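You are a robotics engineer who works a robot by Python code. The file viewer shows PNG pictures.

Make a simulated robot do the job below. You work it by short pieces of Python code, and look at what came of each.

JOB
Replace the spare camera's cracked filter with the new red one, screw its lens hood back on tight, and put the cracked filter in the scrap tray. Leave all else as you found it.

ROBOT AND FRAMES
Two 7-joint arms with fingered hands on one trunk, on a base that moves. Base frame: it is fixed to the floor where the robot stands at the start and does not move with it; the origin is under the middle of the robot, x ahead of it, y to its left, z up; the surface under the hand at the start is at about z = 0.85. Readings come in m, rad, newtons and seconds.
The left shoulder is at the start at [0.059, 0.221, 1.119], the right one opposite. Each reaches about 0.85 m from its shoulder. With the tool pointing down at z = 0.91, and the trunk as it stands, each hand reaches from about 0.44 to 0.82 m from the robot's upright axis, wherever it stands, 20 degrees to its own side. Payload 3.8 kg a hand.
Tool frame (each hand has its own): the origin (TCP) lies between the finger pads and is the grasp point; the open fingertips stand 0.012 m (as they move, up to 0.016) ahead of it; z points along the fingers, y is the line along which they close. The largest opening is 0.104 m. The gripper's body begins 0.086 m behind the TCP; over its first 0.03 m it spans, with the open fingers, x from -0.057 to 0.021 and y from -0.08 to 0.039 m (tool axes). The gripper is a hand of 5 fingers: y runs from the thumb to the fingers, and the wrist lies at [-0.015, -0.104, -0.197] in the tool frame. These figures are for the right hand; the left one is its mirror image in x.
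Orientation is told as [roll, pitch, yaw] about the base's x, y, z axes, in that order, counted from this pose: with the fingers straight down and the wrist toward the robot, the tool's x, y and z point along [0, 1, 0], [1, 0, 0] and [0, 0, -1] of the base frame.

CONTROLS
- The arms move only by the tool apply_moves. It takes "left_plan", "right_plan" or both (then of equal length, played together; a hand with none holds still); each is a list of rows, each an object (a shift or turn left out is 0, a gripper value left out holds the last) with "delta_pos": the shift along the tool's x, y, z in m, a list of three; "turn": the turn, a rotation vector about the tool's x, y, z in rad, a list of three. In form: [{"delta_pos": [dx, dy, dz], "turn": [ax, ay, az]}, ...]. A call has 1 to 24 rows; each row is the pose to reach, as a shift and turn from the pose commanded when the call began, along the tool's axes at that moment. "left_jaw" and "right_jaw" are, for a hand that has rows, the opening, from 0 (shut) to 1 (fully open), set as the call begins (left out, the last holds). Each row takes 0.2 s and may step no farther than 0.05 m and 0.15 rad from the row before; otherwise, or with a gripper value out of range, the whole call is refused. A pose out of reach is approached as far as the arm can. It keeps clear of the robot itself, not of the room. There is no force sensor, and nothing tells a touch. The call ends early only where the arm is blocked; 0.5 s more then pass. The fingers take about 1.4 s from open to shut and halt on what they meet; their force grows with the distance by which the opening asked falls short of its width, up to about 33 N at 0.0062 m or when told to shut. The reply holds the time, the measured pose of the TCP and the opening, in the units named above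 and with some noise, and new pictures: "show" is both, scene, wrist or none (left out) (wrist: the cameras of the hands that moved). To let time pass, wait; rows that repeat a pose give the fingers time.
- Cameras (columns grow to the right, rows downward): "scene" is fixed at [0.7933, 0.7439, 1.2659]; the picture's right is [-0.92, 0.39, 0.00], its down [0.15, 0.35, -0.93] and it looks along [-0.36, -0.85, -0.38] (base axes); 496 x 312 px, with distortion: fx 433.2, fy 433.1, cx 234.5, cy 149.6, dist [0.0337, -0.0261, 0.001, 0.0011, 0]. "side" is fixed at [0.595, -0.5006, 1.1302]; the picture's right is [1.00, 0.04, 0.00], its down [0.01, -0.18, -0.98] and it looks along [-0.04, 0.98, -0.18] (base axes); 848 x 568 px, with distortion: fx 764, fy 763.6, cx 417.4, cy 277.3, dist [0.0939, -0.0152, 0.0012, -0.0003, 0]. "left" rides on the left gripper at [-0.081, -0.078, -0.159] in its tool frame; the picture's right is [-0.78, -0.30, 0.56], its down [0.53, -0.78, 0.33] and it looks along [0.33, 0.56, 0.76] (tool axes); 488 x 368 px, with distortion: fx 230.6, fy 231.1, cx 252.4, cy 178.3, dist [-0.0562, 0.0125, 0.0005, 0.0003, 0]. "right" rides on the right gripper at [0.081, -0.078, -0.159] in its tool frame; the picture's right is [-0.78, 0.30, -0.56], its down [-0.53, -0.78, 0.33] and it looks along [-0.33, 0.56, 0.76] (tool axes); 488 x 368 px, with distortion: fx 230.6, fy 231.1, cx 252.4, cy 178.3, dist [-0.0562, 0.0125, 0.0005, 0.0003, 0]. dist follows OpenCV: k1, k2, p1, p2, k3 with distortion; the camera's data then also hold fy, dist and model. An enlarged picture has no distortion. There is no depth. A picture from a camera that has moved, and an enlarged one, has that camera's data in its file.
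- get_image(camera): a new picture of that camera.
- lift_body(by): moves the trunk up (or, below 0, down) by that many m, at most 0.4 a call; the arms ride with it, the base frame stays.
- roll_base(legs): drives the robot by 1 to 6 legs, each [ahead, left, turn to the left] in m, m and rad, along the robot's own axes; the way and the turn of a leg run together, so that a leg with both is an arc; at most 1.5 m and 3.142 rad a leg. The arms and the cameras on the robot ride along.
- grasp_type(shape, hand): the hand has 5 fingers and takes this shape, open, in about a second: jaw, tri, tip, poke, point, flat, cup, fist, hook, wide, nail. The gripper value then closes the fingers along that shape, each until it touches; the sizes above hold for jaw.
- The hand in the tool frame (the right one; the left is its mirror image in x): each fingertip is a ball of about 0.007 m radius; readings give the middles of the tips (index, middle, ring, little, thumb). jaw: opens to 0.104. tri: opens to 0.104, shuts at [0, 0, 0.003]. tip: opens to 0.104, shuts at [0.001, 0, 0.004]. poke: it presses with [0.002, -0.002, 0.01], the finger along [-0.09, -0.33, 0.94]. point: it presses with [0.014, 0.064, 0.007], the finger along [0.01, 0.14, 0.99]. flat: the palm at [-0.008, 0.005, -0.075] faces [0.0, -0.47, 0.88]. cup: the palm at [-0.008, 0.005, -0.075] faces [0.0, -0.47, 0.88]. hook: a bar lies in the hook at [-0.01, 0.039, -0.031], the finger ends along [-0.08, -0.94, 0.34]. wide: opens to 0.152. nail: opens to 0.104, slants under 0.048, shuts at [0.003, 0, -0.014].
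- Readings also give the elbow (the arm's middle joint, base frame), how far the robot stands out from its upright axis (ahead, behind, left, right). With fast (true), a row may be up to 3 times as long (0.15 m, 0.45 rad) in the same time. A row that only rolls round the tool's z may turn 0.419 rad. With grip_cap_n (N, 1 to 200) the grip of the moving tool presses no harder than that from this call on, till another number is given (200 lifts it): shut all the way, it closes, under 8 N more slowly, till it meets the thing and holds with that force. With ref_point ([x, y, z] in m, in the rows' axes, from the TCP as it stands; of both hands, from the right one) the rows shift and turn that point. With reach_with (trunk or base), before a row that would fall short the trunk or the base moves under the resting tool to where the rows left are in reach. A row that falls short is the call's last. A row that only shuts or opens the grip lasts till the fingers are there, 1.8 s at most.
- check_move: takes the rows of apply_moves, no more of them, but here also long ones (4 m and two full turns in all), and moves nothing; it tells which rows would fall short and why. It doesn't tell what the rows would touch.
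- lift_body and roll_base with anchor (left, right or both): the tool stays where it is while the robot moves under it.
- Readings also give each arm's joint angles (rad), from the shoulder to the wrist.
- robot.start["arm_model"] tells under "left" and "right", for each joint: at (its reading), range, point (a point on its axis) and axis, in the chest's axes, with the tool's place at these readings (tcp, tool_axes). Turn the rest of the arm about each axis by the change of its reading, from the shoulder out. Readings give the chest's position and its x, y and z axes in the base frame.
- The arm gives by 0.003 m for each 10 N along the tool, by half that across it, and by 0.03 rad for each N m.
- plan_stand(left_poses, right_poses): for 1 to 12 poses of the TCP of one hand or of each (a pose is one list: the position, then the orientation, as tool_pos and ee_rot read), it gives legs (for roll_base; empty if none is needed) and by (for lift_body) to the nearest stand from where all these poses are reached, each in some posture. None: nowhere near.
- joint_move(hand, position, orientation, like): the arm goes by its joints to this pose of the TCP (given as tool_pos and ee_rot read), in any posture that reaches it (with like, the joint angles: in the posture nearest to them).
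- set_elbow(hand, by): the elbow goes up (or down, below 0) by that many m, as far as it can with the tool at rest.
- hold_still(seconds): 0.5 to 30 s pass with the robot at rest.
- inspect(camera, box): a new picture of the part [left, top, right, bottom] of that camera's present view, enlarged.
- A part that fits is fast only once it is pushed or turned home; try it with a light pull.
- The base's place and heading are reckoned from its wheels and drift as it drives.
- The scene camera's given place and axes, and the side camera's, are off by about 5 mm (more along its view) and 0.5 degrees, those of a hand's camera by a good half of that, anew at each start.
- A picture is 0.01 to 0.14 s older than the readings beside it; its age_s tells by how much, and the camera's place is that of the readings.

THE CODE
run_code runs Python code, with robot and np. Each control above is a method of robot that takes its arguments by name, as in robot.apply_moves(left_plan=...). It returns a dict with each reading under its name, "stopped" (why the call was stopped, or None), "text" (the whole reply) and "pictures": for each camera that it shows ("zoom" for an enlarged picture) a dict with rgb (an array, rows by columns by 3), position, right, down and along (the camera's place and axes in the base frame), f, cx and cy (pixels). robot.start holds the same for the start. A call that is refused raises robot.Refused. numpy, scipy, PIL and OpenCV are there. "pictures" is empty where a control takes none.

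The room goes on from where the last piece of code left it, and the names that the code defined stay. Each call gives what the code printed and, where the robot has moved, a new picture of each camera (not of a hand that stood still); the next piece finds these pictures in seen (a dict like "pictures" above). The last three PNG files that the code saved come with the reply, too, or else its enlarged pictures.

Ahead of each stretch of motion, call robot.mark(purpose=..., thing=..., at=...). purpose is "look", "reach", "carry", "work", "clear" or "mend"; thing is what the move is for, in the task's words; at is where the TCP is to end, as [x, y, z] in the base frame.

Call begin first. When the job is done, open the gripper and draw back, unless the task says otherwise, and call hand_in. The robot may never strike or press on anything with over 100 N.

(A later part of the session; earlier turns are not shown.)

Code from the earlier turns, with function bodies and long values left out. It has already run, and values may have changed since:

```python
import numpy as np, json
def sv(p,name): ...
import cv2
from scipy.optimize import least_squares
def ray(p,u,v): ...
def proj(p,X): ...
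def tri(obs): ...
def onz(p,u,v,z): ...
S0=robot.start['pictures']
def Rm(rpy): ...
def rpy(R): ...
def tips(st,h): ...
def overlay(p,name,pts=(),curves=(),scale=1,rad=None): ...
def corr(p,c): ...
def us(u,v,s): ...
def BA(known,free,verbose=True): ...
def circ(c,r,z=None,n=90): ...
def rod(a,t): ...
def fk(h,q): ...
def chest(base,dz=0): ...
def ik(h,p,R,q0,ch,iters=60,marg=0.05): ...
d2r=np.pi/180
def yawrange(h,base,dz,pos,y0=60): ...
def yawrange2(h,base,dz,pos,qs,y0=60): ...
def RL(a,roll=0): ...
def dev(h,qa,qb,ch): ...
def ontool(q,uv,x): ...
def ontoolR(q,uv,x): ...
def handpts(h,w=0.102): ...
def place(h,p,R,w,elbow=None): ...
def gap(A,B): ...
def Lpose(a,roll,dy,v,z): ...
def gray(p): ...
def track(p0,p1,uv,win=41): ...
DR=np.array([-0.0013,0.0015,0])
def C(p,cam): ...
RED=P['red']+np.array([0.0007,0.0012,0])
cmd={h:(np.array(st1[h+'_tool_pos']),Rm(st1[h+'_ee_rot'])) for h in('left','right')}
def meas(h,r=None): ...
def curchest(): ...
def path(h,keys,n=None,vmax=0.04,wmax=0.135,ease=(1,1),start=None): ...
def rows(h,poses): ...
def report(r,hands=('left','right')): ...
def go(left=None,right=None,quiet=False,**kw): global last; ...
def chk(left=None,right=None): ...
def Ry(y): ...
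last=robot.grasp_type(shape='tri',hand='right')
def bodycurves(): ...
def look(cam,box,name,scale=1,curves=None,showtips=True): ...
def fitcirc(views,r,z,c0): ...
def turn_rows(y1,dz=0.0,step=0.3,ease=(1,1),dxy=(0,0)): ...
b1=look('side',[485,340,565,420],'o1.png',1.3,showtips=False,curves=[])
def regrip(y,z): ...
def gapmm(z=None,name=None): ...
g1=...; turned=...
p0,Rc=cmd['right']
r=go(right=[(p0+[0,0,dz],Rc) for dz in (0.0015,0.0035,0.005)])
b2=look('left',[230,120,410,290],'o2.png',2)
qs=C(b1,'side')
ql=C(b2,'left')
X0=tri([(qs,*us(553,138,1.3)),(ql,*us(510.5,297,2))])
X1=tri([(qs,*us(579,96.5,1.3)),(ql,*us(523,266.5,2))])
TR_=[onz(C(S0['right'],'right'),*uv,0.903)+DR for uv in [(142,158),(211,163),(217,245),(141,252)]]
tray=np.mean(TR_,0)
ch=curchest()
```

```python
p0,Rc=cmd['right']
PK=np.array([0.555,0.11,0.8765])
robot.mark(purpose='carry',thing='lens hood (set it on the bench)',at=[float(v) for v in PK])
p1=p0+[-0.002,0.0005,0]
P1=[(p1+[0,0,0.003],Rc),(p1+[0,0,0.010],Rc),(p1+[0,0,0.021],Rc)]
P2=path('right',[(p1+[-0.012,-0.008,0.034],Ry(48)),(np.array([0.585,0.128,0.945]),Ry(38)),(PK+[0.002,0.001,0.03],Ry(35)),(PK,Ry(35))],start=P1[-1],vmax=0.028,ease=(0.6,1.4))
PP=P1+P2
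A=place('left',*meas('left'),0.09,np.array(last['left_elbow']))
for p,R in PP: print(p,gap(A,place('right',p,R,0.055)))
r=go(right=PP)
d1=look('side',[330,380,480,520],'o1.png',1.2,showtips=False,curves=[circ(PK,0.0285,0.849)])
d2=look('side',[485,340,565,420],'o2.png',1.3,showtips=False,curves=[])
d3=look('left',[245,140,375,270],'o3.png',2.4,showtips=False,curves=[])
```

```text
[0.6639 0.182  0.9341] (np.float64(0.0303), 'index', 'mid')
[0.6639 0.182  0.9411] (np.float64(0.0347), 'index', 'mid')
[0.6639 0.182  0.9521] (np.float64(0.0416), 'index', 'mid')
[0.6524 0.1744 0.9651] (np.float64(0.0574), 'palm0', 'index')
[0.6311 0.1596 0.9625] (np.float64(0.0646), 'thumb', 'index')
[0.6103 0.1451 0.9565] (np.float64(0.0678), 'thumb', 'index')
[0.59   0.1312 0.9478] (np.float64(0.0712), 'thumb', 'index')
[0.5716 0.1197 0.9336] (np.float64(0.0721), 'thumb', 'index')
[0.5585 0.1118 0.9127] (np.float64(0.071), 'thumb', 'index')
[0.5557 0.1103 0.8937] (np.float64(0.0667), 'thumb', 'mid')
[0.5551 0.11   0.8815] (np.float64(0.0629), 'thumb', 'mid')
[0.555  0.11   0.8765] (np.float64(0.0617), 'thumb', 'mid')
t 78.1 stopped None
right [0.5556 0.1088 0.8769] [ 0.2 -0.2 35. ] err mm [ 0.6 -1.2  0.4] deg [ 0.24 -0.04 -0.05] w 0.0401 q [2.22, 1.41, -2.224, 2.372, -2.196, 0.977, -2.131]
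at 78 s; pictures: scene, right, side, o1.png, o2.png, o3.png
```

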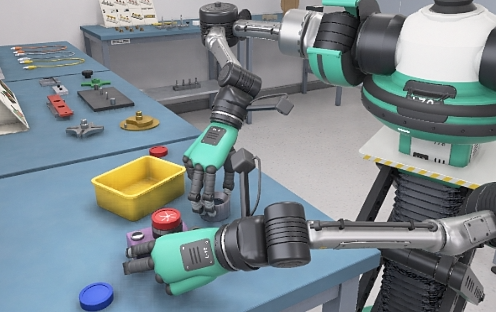

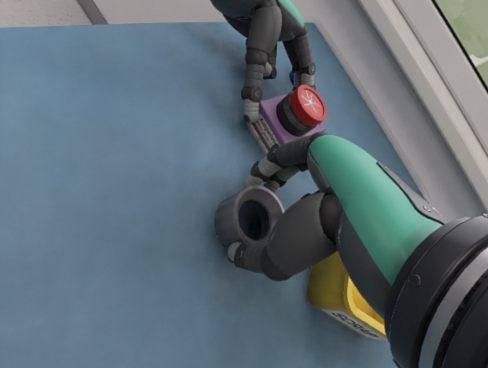

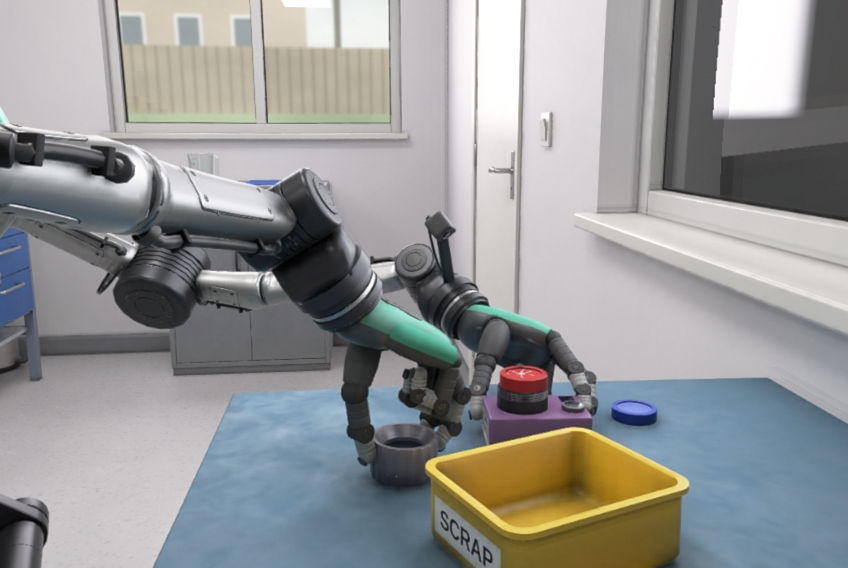

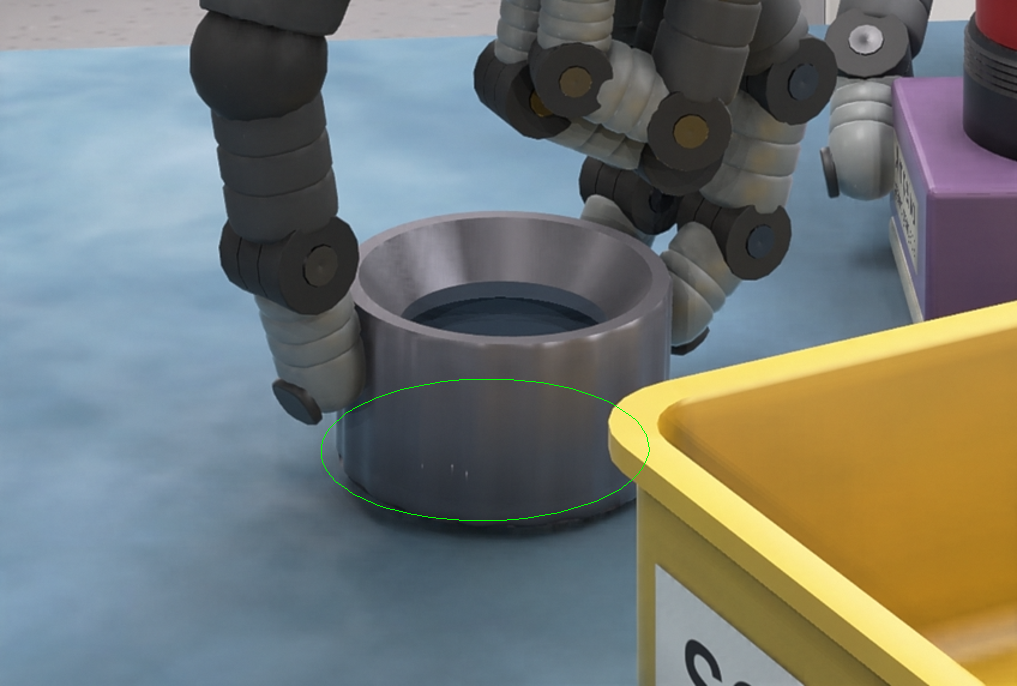

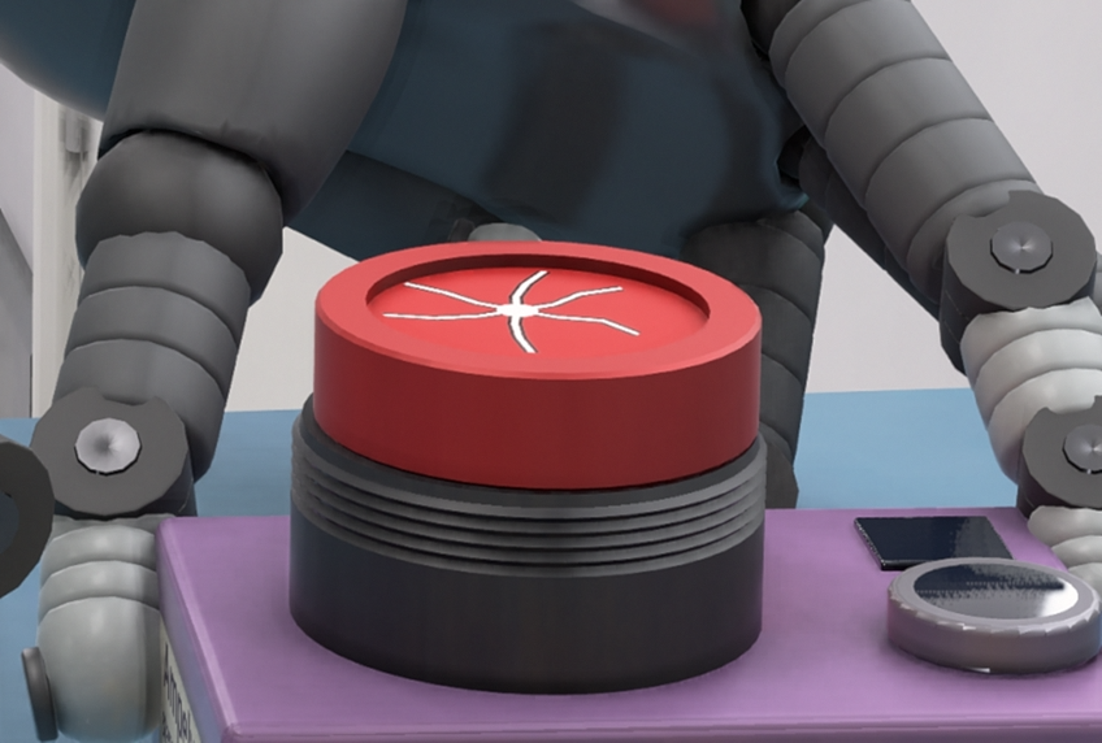

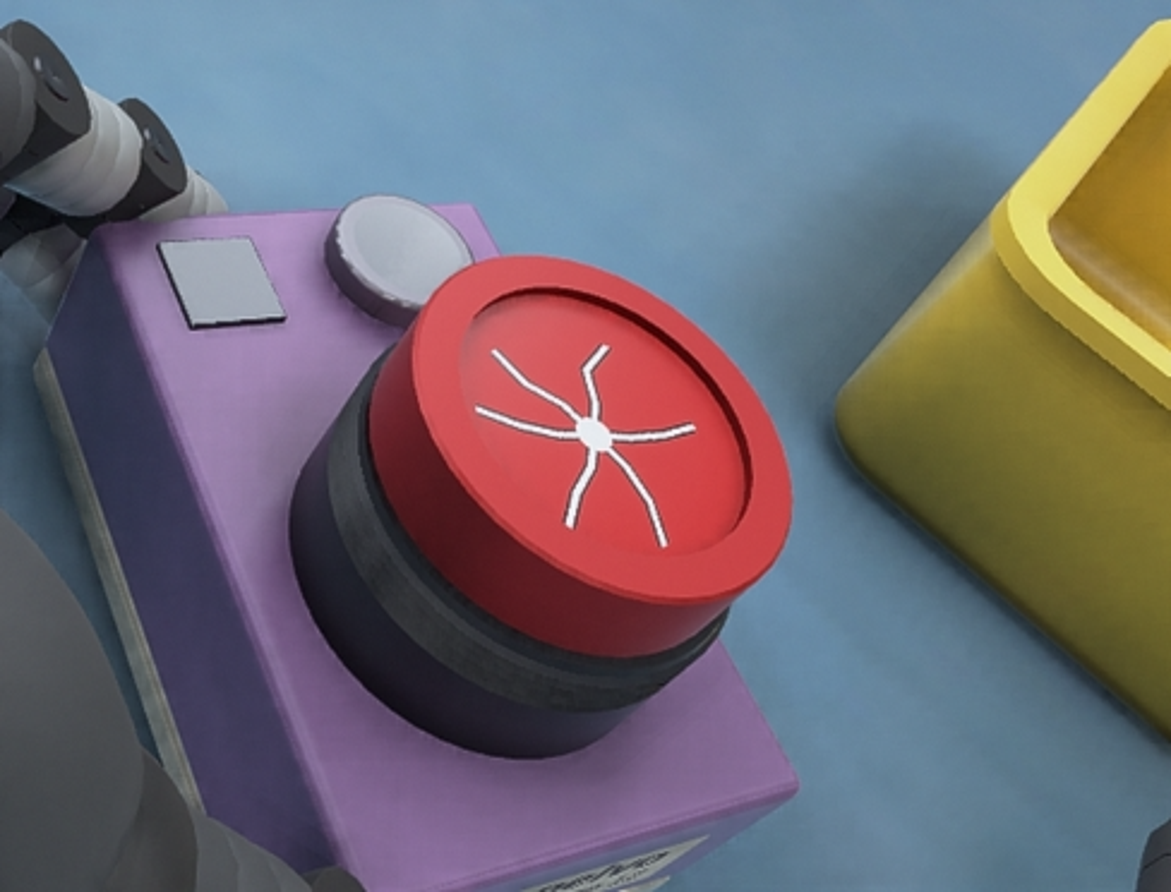

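```python
from scipy.ndimage import map_coordinates
def edgepts(q,c,r,mm=1.5,n=120,arc=None,thr=6):
    img=cv2.GaussianBlur(np.asarray(q['rgb']).astype(np.float32),(0,0),1.0)
    a=np.linspace(0,2*np.pi,n,endpoint=False) if arc is None else np.linspace(arc[0]*d2r,arc[1]*d2r,n)
    X=np.stack([c[0]+r*np.cos(a),c[1]+r*np.sin(a),np.full(len(a),c[2])],1)
    Tn=X+1e-4*np.stack([-np.sin(a),np.cos(a),0*a],1)
    uv=proj(q,X); t=proj(q,Tn)-uv; t/=np.linalg.norm(t,axis=1)[:,None]; nr=np.stack([t[:,1],-t[:,0]],1)
    k=mm/1000*q['f']/((c-q['position'])@q['along']); s=np.arange(-k,k+.01,0.25)
    out=[]
    for i in range(len(a)):
        pts=uv[i]+s[:,None]*nr[i]
        if pts.min()<2 or pts[:,0].max()>img.shape[1]-3 or pts[:,1].max()>img.shape[0]-3: continue
        v=np.stack([map_coordinates(img[:,:,ch_],[pts[:,1],pts[:,0]],order=1) for ch_ in range(3)],1)
        g=np.linalg.norm(np.gradient(v,0.25,axis=0),axis=1); j=g.argmax()
        if g[j]>thr and 1<j<len(s)-2: out.append(pts[j])
    return np.array(out)
def circ_res(q,pts,c,r):
    uv=proj(q,circ(c,r,n=361)); sc=((c-q['position'])@q['along'])/q['f']*1000
    i=np.linalg.norm(pts[:,None]-uv[None,:-1],axis=2).argmin(1)
    t=uv[i+1]-uv[i]; t/=np.linalg.norm(t,axis=1)[:,None]; d=pts-uv[i]
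    return (d[:,0]*t[:,1]-d[:,1]*t[:,0])*sc
def fitcircle(views,c,r,free='xyzr',mms=(2.0,1.0,0.6),names=None):
    c=np.array(c,float)
    for mm in mms:
        E=[edgepts(q,c,r,mm,arc=arc) for q,arc in views]
        def un(x):
            cc=c.copy(); rr=r
            for k,v in zip(free,x):
                if k=='r': rr=r+v
                else: cc['xyz'.index(k)]+=v
            return cc,rr
        f=lambda x:np.concatenate([circ_res(q,e,*un(x)) for (q,arc),e in zip(views,E) if len(e)])
        s=least_squares(f,np.zeros(len(free)),x_scale=.001,loss='cauchy',f_scale=0.2,diff_step=None); c,r=un(s.x)
    if names:
        for (q,arc),e,nm in zip(views,E,names):
            overlay(q,nm,curves=[circ(c,r)],scale=1000/q['rgb'].shape[1])
    return c,round(r,5),round(float(np.median(np.abs(s.fun))),3),[len(e) for e in E]
ds=C(d2,'side'); dl=C(d3,'left')
print(tri([(ds,*us(538,309,1.3)),(dl,*us(602,430,2.4))]))
dr=C(robot.inspect(camera='right',box=[265,70,345,150])['pictures']['zoom'],'right')
dsc=C(robot.inspect(camera='scene',box=[140,195,200,245])['pictures']['zoom'],'scene')
c0=tri([(ds,*us(538,309,1.3)),(dl,*us(602,430,2.4))])[0]
print('side+left',fitcircle([(ds,None),(dl,None)],c0,0.0217,names=['o1.png','o2.png']))
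print('side+scene',fitcircle([(ds,None),(dsc,None)],c0,0.0217))
for nm,q in (('side',ds),('left',dl),('right',dr),('scene',dsc)): print(nm,fitcircle([(q,None)],c0,0.0217,free='xyr',mms=(3,2,1,.6)))
hs=C(d1,'side'); hr=C(robot.inspect(camera='right',box=[205,170,295,270])['pictures']['zoom'],'right'); hsc=C(robot.inspect(camera='scene',box=[185,170,245,230])['pictures']['zoom'],'scene')
print('hood',fitcircle([(hs,None),(hr,None)],[0.5585,0.109,0.8825],0.0278,names=['o3.png']))
print('hood side',fitcircle([(hs,None)],[0.5585,0.109,0.8825],0.0278,free='xyr'))
```

```text
(array([0.6651, 0.1795, 0.9148]), array([0.0007, 0.0007]))
side+left (array([0.6656, 0.1791, 0.9154]), np.float64(0.02215), 0.081, [119, 112])
side+scene (array([0.6654, 0.1792, 0.9153]), np.float64(0.02211), 0.089, [115, 113])
side (array([0.6656, 0.1809, 0.9148]), np.float64(0.02235), 0.075, [119])
left (array([0.666 , 0.1786, 0.9148]), np.float64(0.02226), 0.035, [111])
right (array([0.6669, 0.1802, 0.9148]), np.float64(0.0216), 0.05, [100])
scene (array([0.6651, 0.1783, 0.9148]), np.float64(0.02209), 0.043, [112])
hood (array([0.5598, 0.1082, 0.8819]), np.float64(0.02672), 0.142, [96, 33])
hood side (array([0.56  , 0.1068, 0.8825]), np.float64(0.02661), 0.155, [101])
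at 78 s; pictures: o1.png, o2.png, o3.png
```

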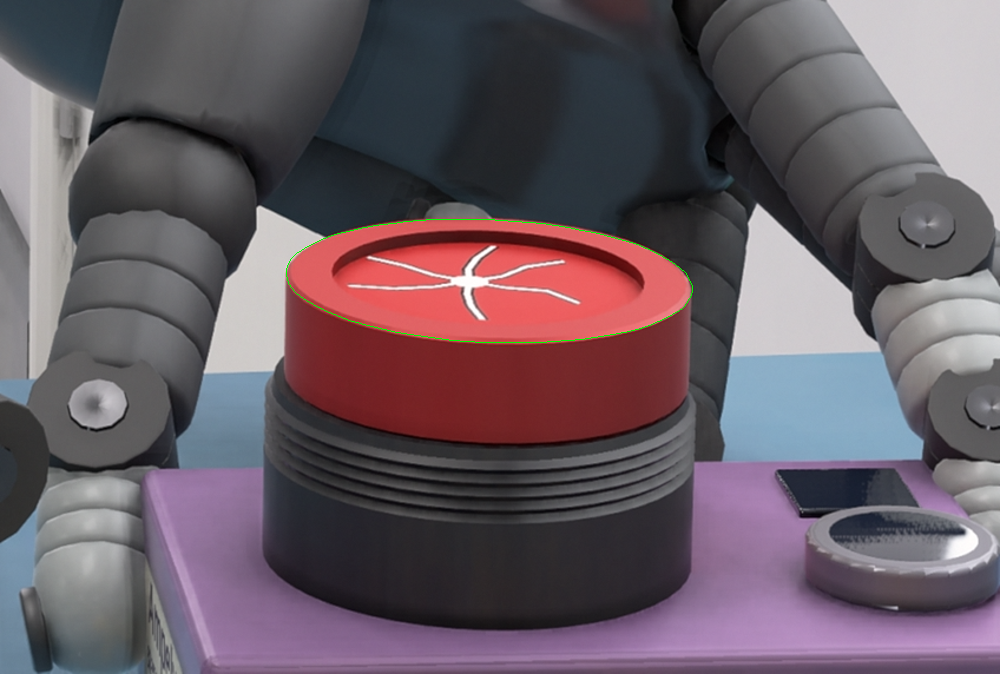

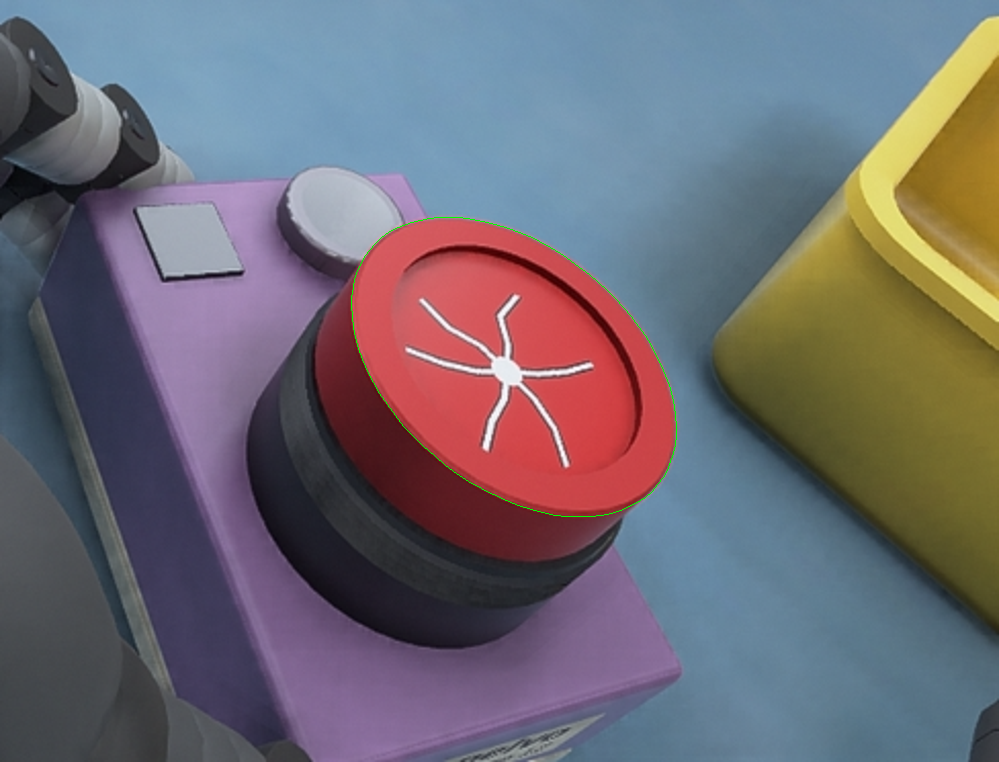

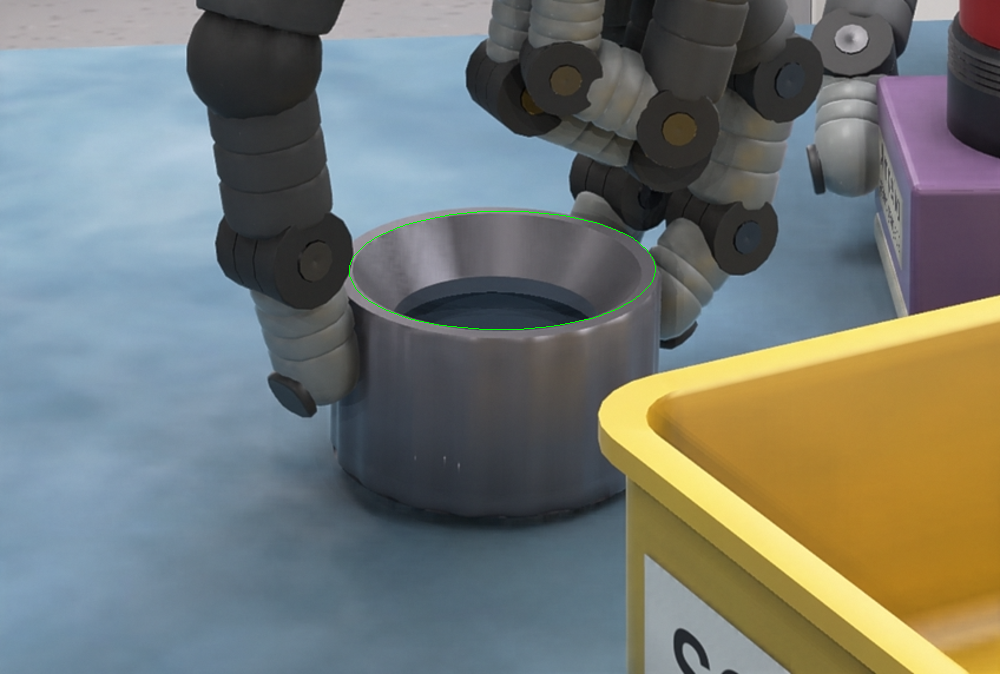

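```python
F0=np.array([0.6655,0.1791,0.9155])
hood_cmd=(cmd['right'][0].copy(),cmd['right'][1].copy())
gF=np.array([F0[0]-0.0018,F0[1]+0.0018,0.9150])
robot.mark(purpose='clear',thing='lens hood',at=[float(PK[0]),float(PK[1]),0.91])
r=go(right=[cmd['right']],right_jaw=0.67,quiet=True)
robot.mark(purpose='reach',thing='cracked filter',at=[float(v) for v in gF])
PP=path('right',[(PK+[0.001,0.0,0.028],Ry(35)),(np.array([0.60,0.135,0.945]),Ry(29)),(gF+[-0.004,-0.003,0.028],Ry(21)),(gF,Ry(20))],vmax=0.032)
A=place('left',*meas('left'),0.09,np.array(last['left_elbow']))
print([gap(A,place('right',p,R,0.068)) for p,R in PP][-4:]); print(np.array([p for p,R in PP]))
r=go(right=PP)
e1=look('side',[470,330,580,430],'o1.png',1.3,curves=[circ(F0,0.0222)])
e2=look('left',[235,125,385,275],'o2.png',2.2,curves=[circ(F0,0.0222)])
e3=look('right',[195,140,315,280],'o3.png',2.2,curves=[circ(F0,0.0222)])
```

```text
[(np.float64(0.0567), 'index', 'index'), (np.float64(0.035), 'index', 'index'), (np.float64(0.0231), 'index', 'index'), (np.float64(0.0193), 'index', 'index')]
[[0.5552 0.11   0.8885]
 [0.5593 0.1115 0.9149]
 [0.5759 0.1207 0.934 ]
 [0.5971 0.1332 0.9448]
 [0.6196 0.1483 0.9449]
 [0.6415 0.1642 0.9444]
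 [0.6613 0.1791 0.9398]
 [0.6635 0.1807 0.9223]
 [0.6637 0.1809 0.915 ]]
t 81.8 stopped None
right [0.6659 0.181  0.9159] [ 0.2  0.3 20.2] err mm [2.2 0.1 0.9] deg [0.06 0.33 0.17] w 0.0692 q [2.131, 0.967, -2.046, 1.901, -2.018, 1.049, -1.943]
at 82 s; pictures: scene, right, side, o1.png, o2.png, o3.png
```

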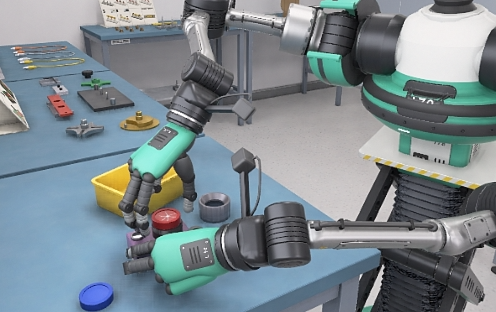

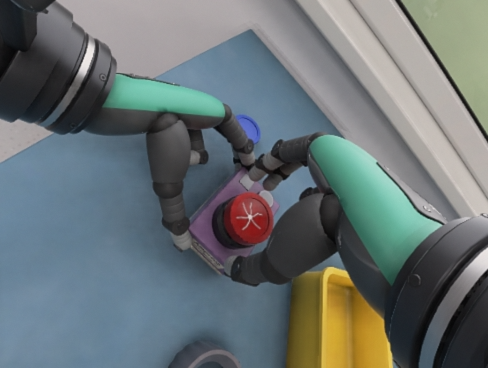

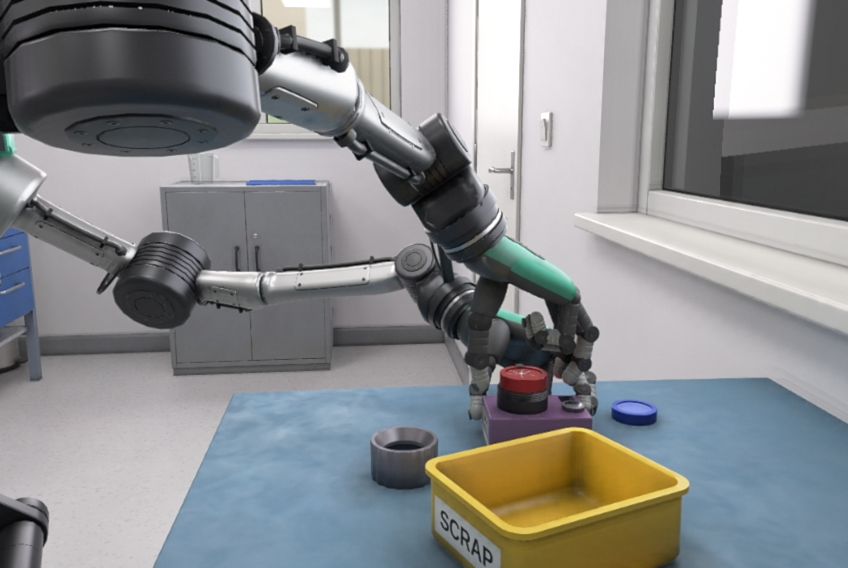

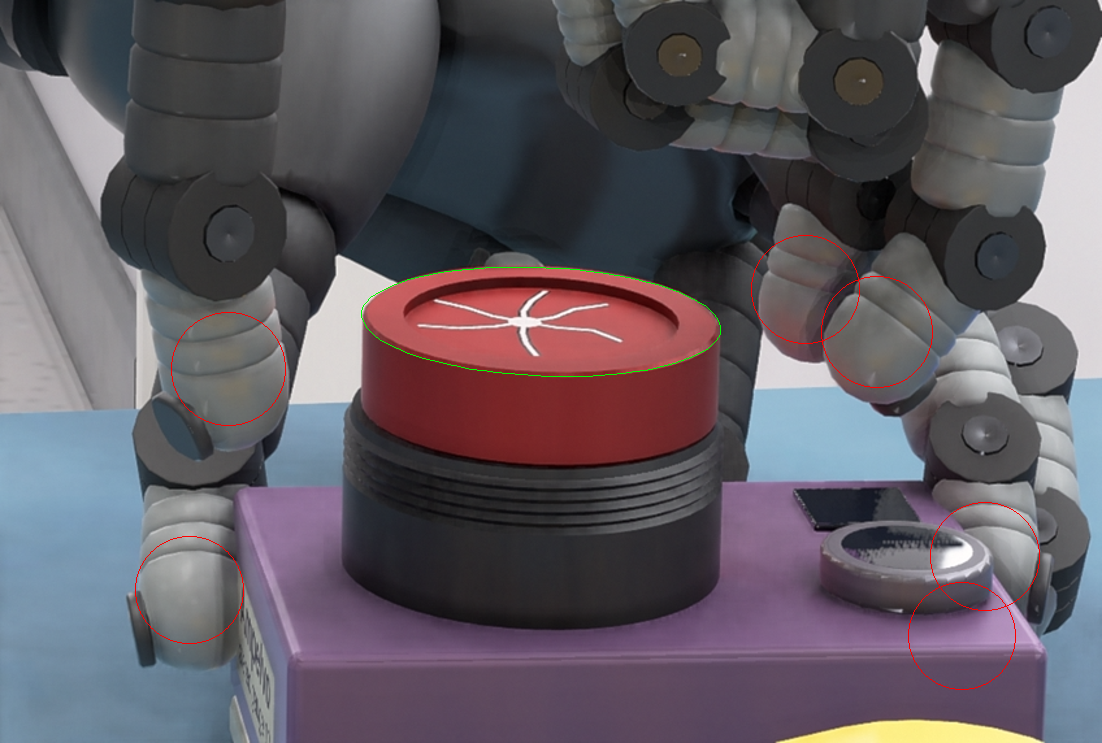

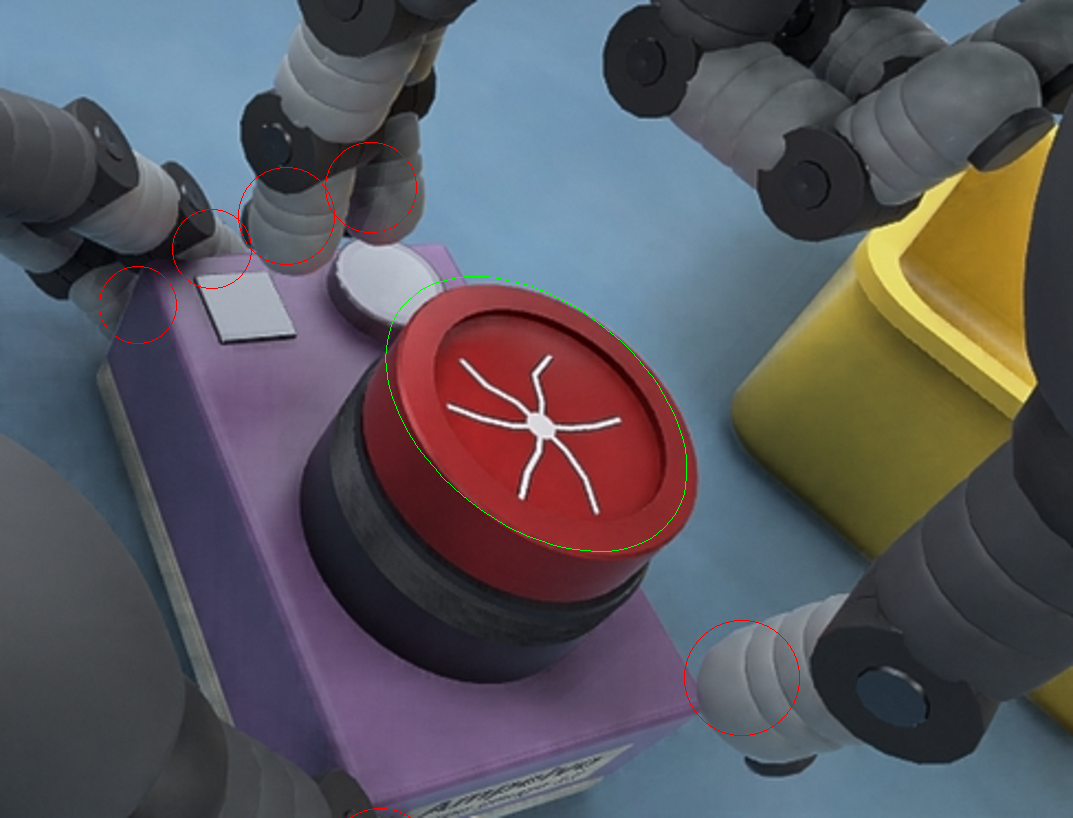

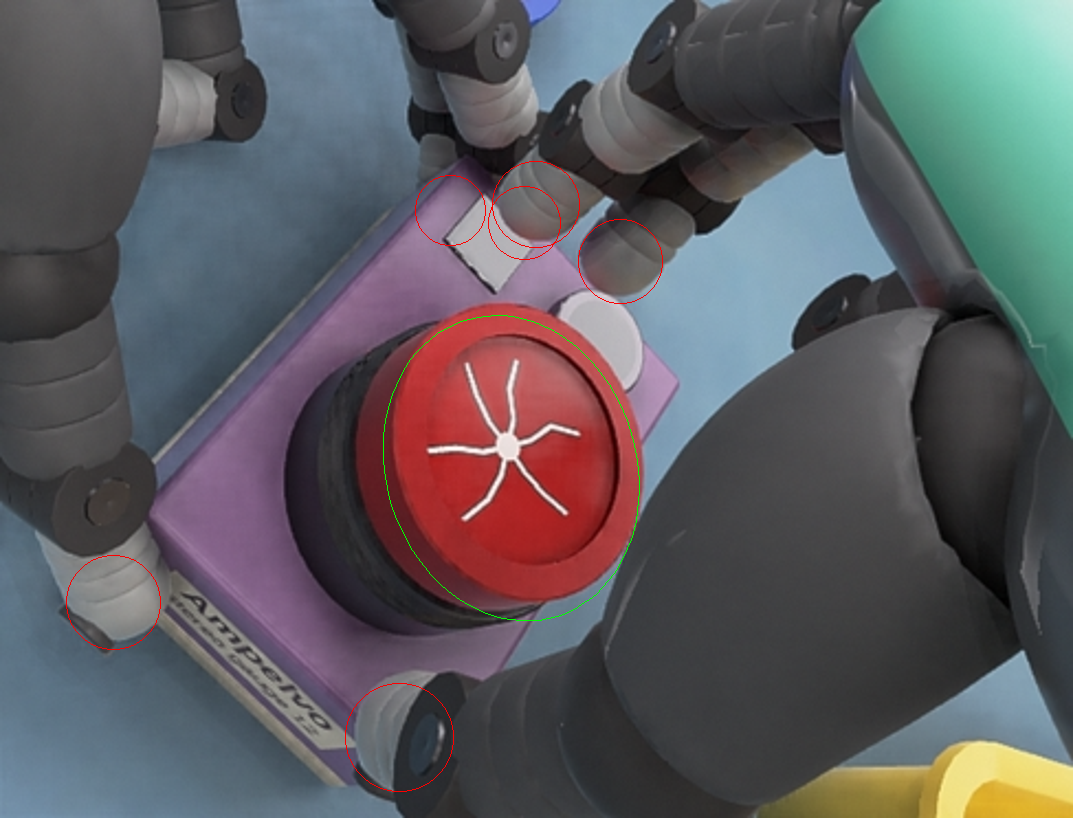

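```python
Lfix={k:dl[k].copy() for k in('position','right','down','along')}
def CL(p): q=dict(p); q.update(Lfix); return q
r=go(right=[cmd['right']],right_jaw=0.2,grip_cap_n=10)
print(r['right_fingertips'])
e1=look('side',[470,330,580,430],'o1.png',1.3,curves=[circ(F0,0.0222)],showtips=False)
e2=robot.inspect(camera='left',box=[245,140,375,270])['pictures']['zoom']
e3=look('right',[195,140,315,280],'o3.png',2.2,curves=[],showtips=False)
print(fitcircle([(CL(e2),None),(C(e1,'side'),None)],F0,0.0222,free='xyz',names=['o2.png']))
```

```text
t 83.3 stopped None
right [0.6659 0.1809 0.9161] [ 0.2  0.2 20.2] err mm [2.2 0.  1.1] deg [0.1  0.22 0.17] w 0.0364 q [2.131, 0.967, -2.046, 1.902, -2.018, 1.049, -1.943]
[[0.0086, 0.0246, 0.0035], [-0.0084, 0.0244, 0.0038], [-0.0243, -0.0074, -0.0609], [-0.0363, -0.007, -0.0657], [0.0002, -0.0275, 0.0027]]
(array([0.6657, 0.1794, 0.9156]), 0.0222, 0.13, [105, 105])
at 83 s; pictures: scene, right, side, o1.png, o3.png, o2.png
```

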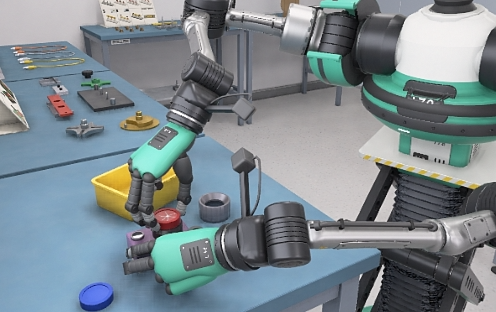

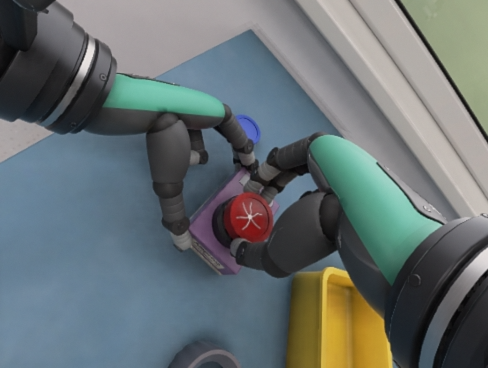

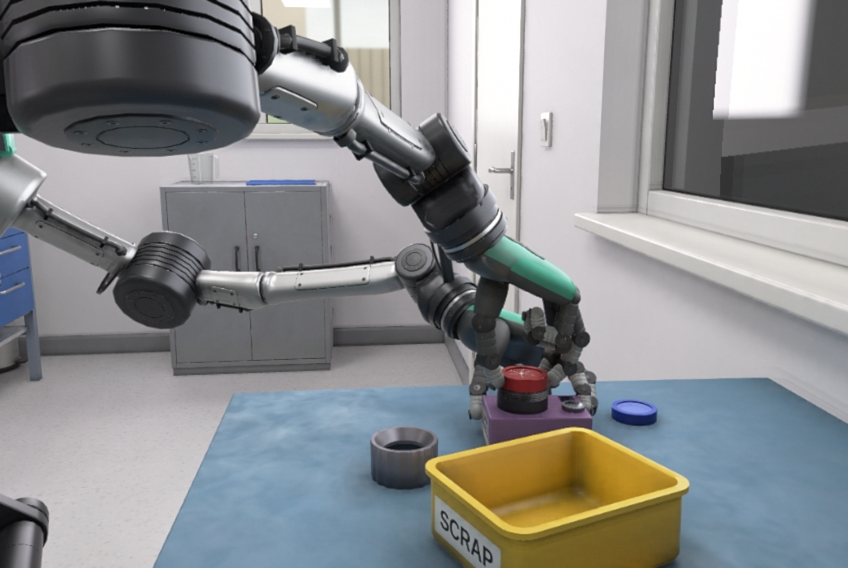

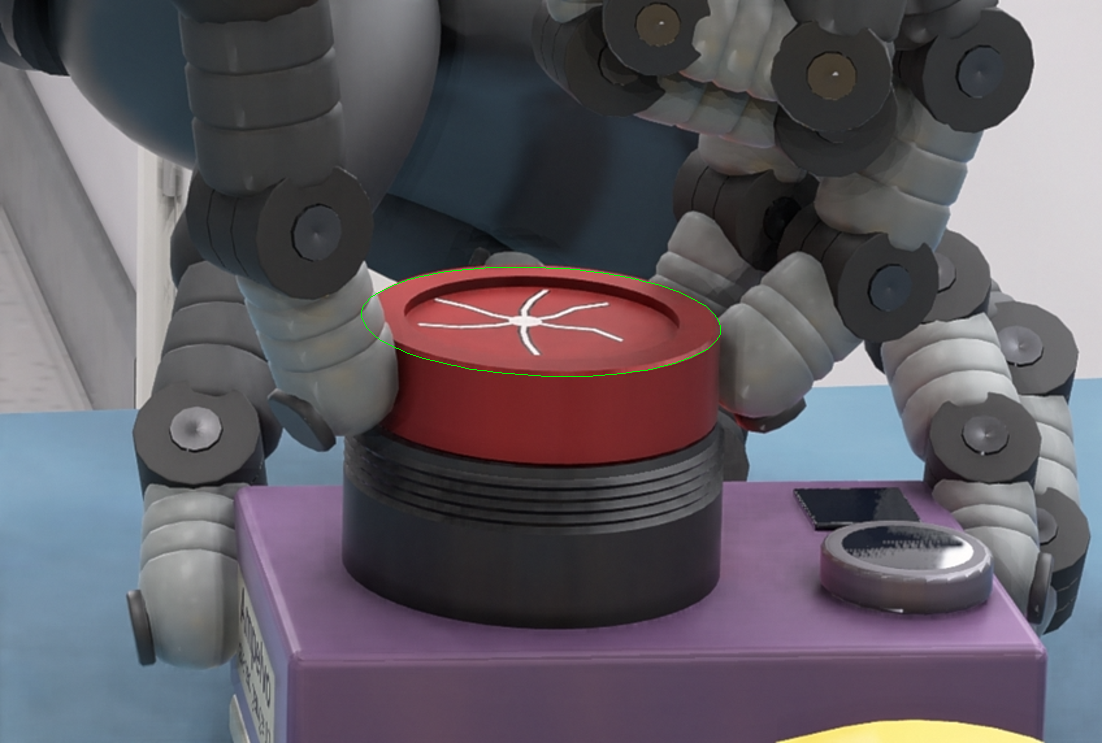

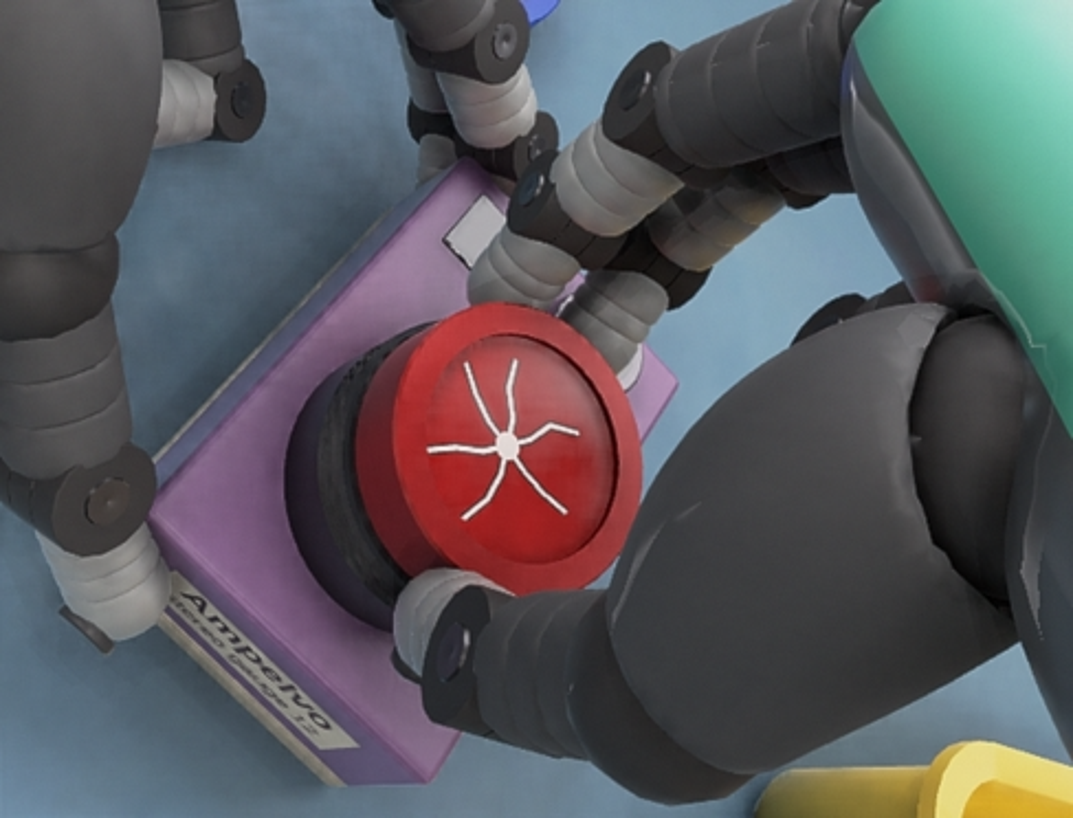

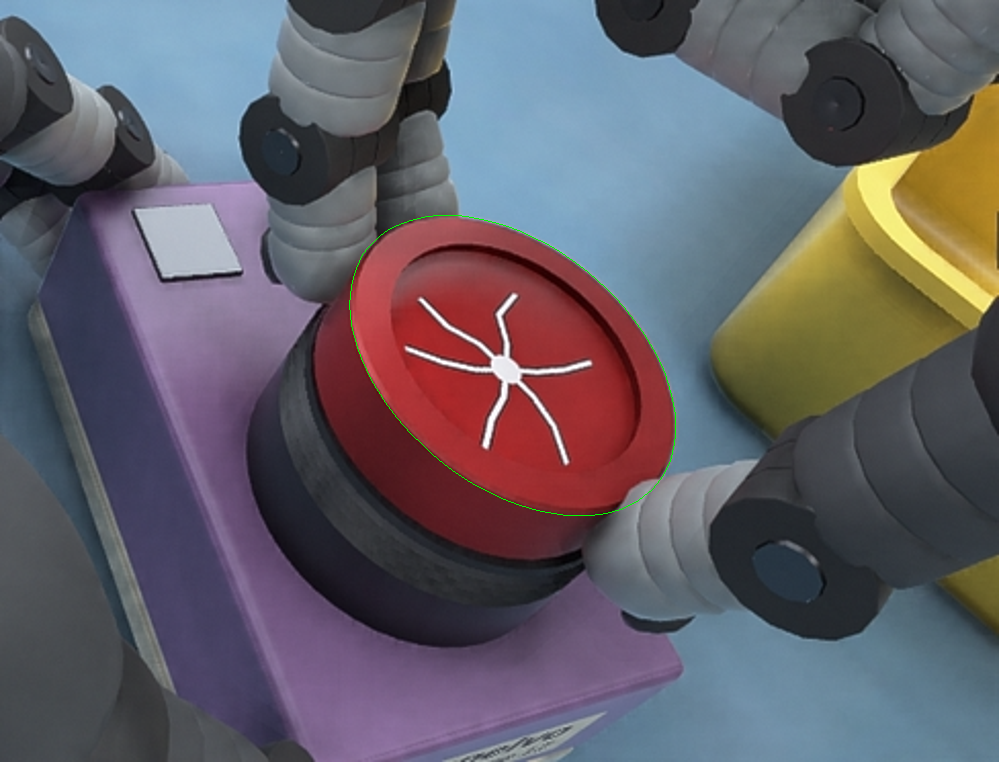

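```python
ref_hand=e3; ref_cmd=(cmd['right'][0].copy(),cmd['right'][1].copy()); ref_read=meas('right')
CP=np.array([0.778,0.103,0.8605])
robot.mark(purpose='carry',thing='cracked filter (off the lens, onto the bench till the hood is back on)',at=[float(v) for v in CP])
P1=[(gF+[0,0,0.004],Ry(20)),(gF+[0,0,0.014],Ry(20))]
P2=path('right',[(gF+[0.012,-0.010,0.028],Ry(19)),(np.array([0.745,0.122,0.93]),Ry(13)),(CP+[-0.002,0.001,0.03],Ry(10)),(CP,Ry(10))],start=P1[-1],vmax=0.028,ease=(0.5,1.4))
PP=P1+P2
A=place('left',*meas('left'),0.09,np.array(last['left_elbow']))
tr=np.vstack([np.linspace(TR_[i],TR_[(i+1)%4],25) for i in range(4)]); TRAY=(np.vstack([np.c_[tr-[0,0,dz],np.full(100,0.002)] for dz in (0,0.015,0.03)]),['tray']*300)
for p,R in PP: print(p,gap(A,place('right',p,R,0.044)),gap(TRAY,place('right',p,R,0.06)))
r=go(right=PP)
f1=look('side',[485,340,565,420],'o1.png',1.3,showtips=False,curves=[])
f2=robot.inspect(camera='left',box=[245,140,375,270])['pictures']['zoom']; overlay(CL(f2),'o2.png',curves=[circ(F0,0.0222,0.904)],scale=2.4)
f3=look('scene',[30,180,130,260],'o3.png',2,showtips=False,curves=[circ(CP+[0.002,-0.002,0],0.0222,0.849)])
```

```text
[0.6637 0.1809 0.919 ] (np.float64(0.0311), 'index', 'index') (np.float64(0.0738), 'tray', 'lit')
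[0.6637 0.1809 0.929 ] (np.float64(0.0356), 'index', 'index') (np.float64(0.0809), 'tray', 'lit')
[0.6773 0.1697 0.943 ] (np.float64(0.0448), 'index', 'index') (np.float64(0.0846), 'tray', 'lit')
[0.6984 0.1538 0.9412] (np.float64(0.0508), 'index', 'index') (np.float64(0.0696), 'tray', 'thumb')
[0.7198 0.1387 0.9374] (np.float64(0.0611), 'index', 'index') (np.float64(0.0486), 'tray', 'thumb')
[0.7412 0.1244 0.9314] (np.float64(0.0748), 'index', 'index') (np.float64(0.0322), 'tray', 'thumb')
[0.7606 0.1127 0.9183] (np.float64(0.0868), 'index', 'thumb') (np.float64(0.0248), 'tray', 'thumb')
[0.7743 0.1049 0.8972] (np.float64(0.0893), 'index', 'thumb') (np.float64(0.0292), 'tray', 'thumb')
[0.7773 0.1033 0.8779] (np.float64(0.0894), 'index', 'thumb') (np.float64(0.0307), 'tray', 'thumb')
[0.7779 0.103  0.8656] (np.float64(0.089), 'index', 'thumb') (np.float64(0.0309), 'tray', 'thumb')
[0.778  0.103  0.8605] (np.float64(0.0887), 'index', 'thumb') (np.float64(0.0311), 'tray', 'thumb')
t 85.8 stopped None
right [0.7781 0.1027 0.8615] [ 0.   0.1 10.2] err mm [ 0.1 -0.3  1. ] deg [-0.02  0.11  0.2 ] w 0.0356 q [1.969, 0.958, -2.063, 1.51, -1.998, 0.876, -2.073]
at 86 s; pictures: scene, right, side, o1.png, o2.png, o3.png
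```

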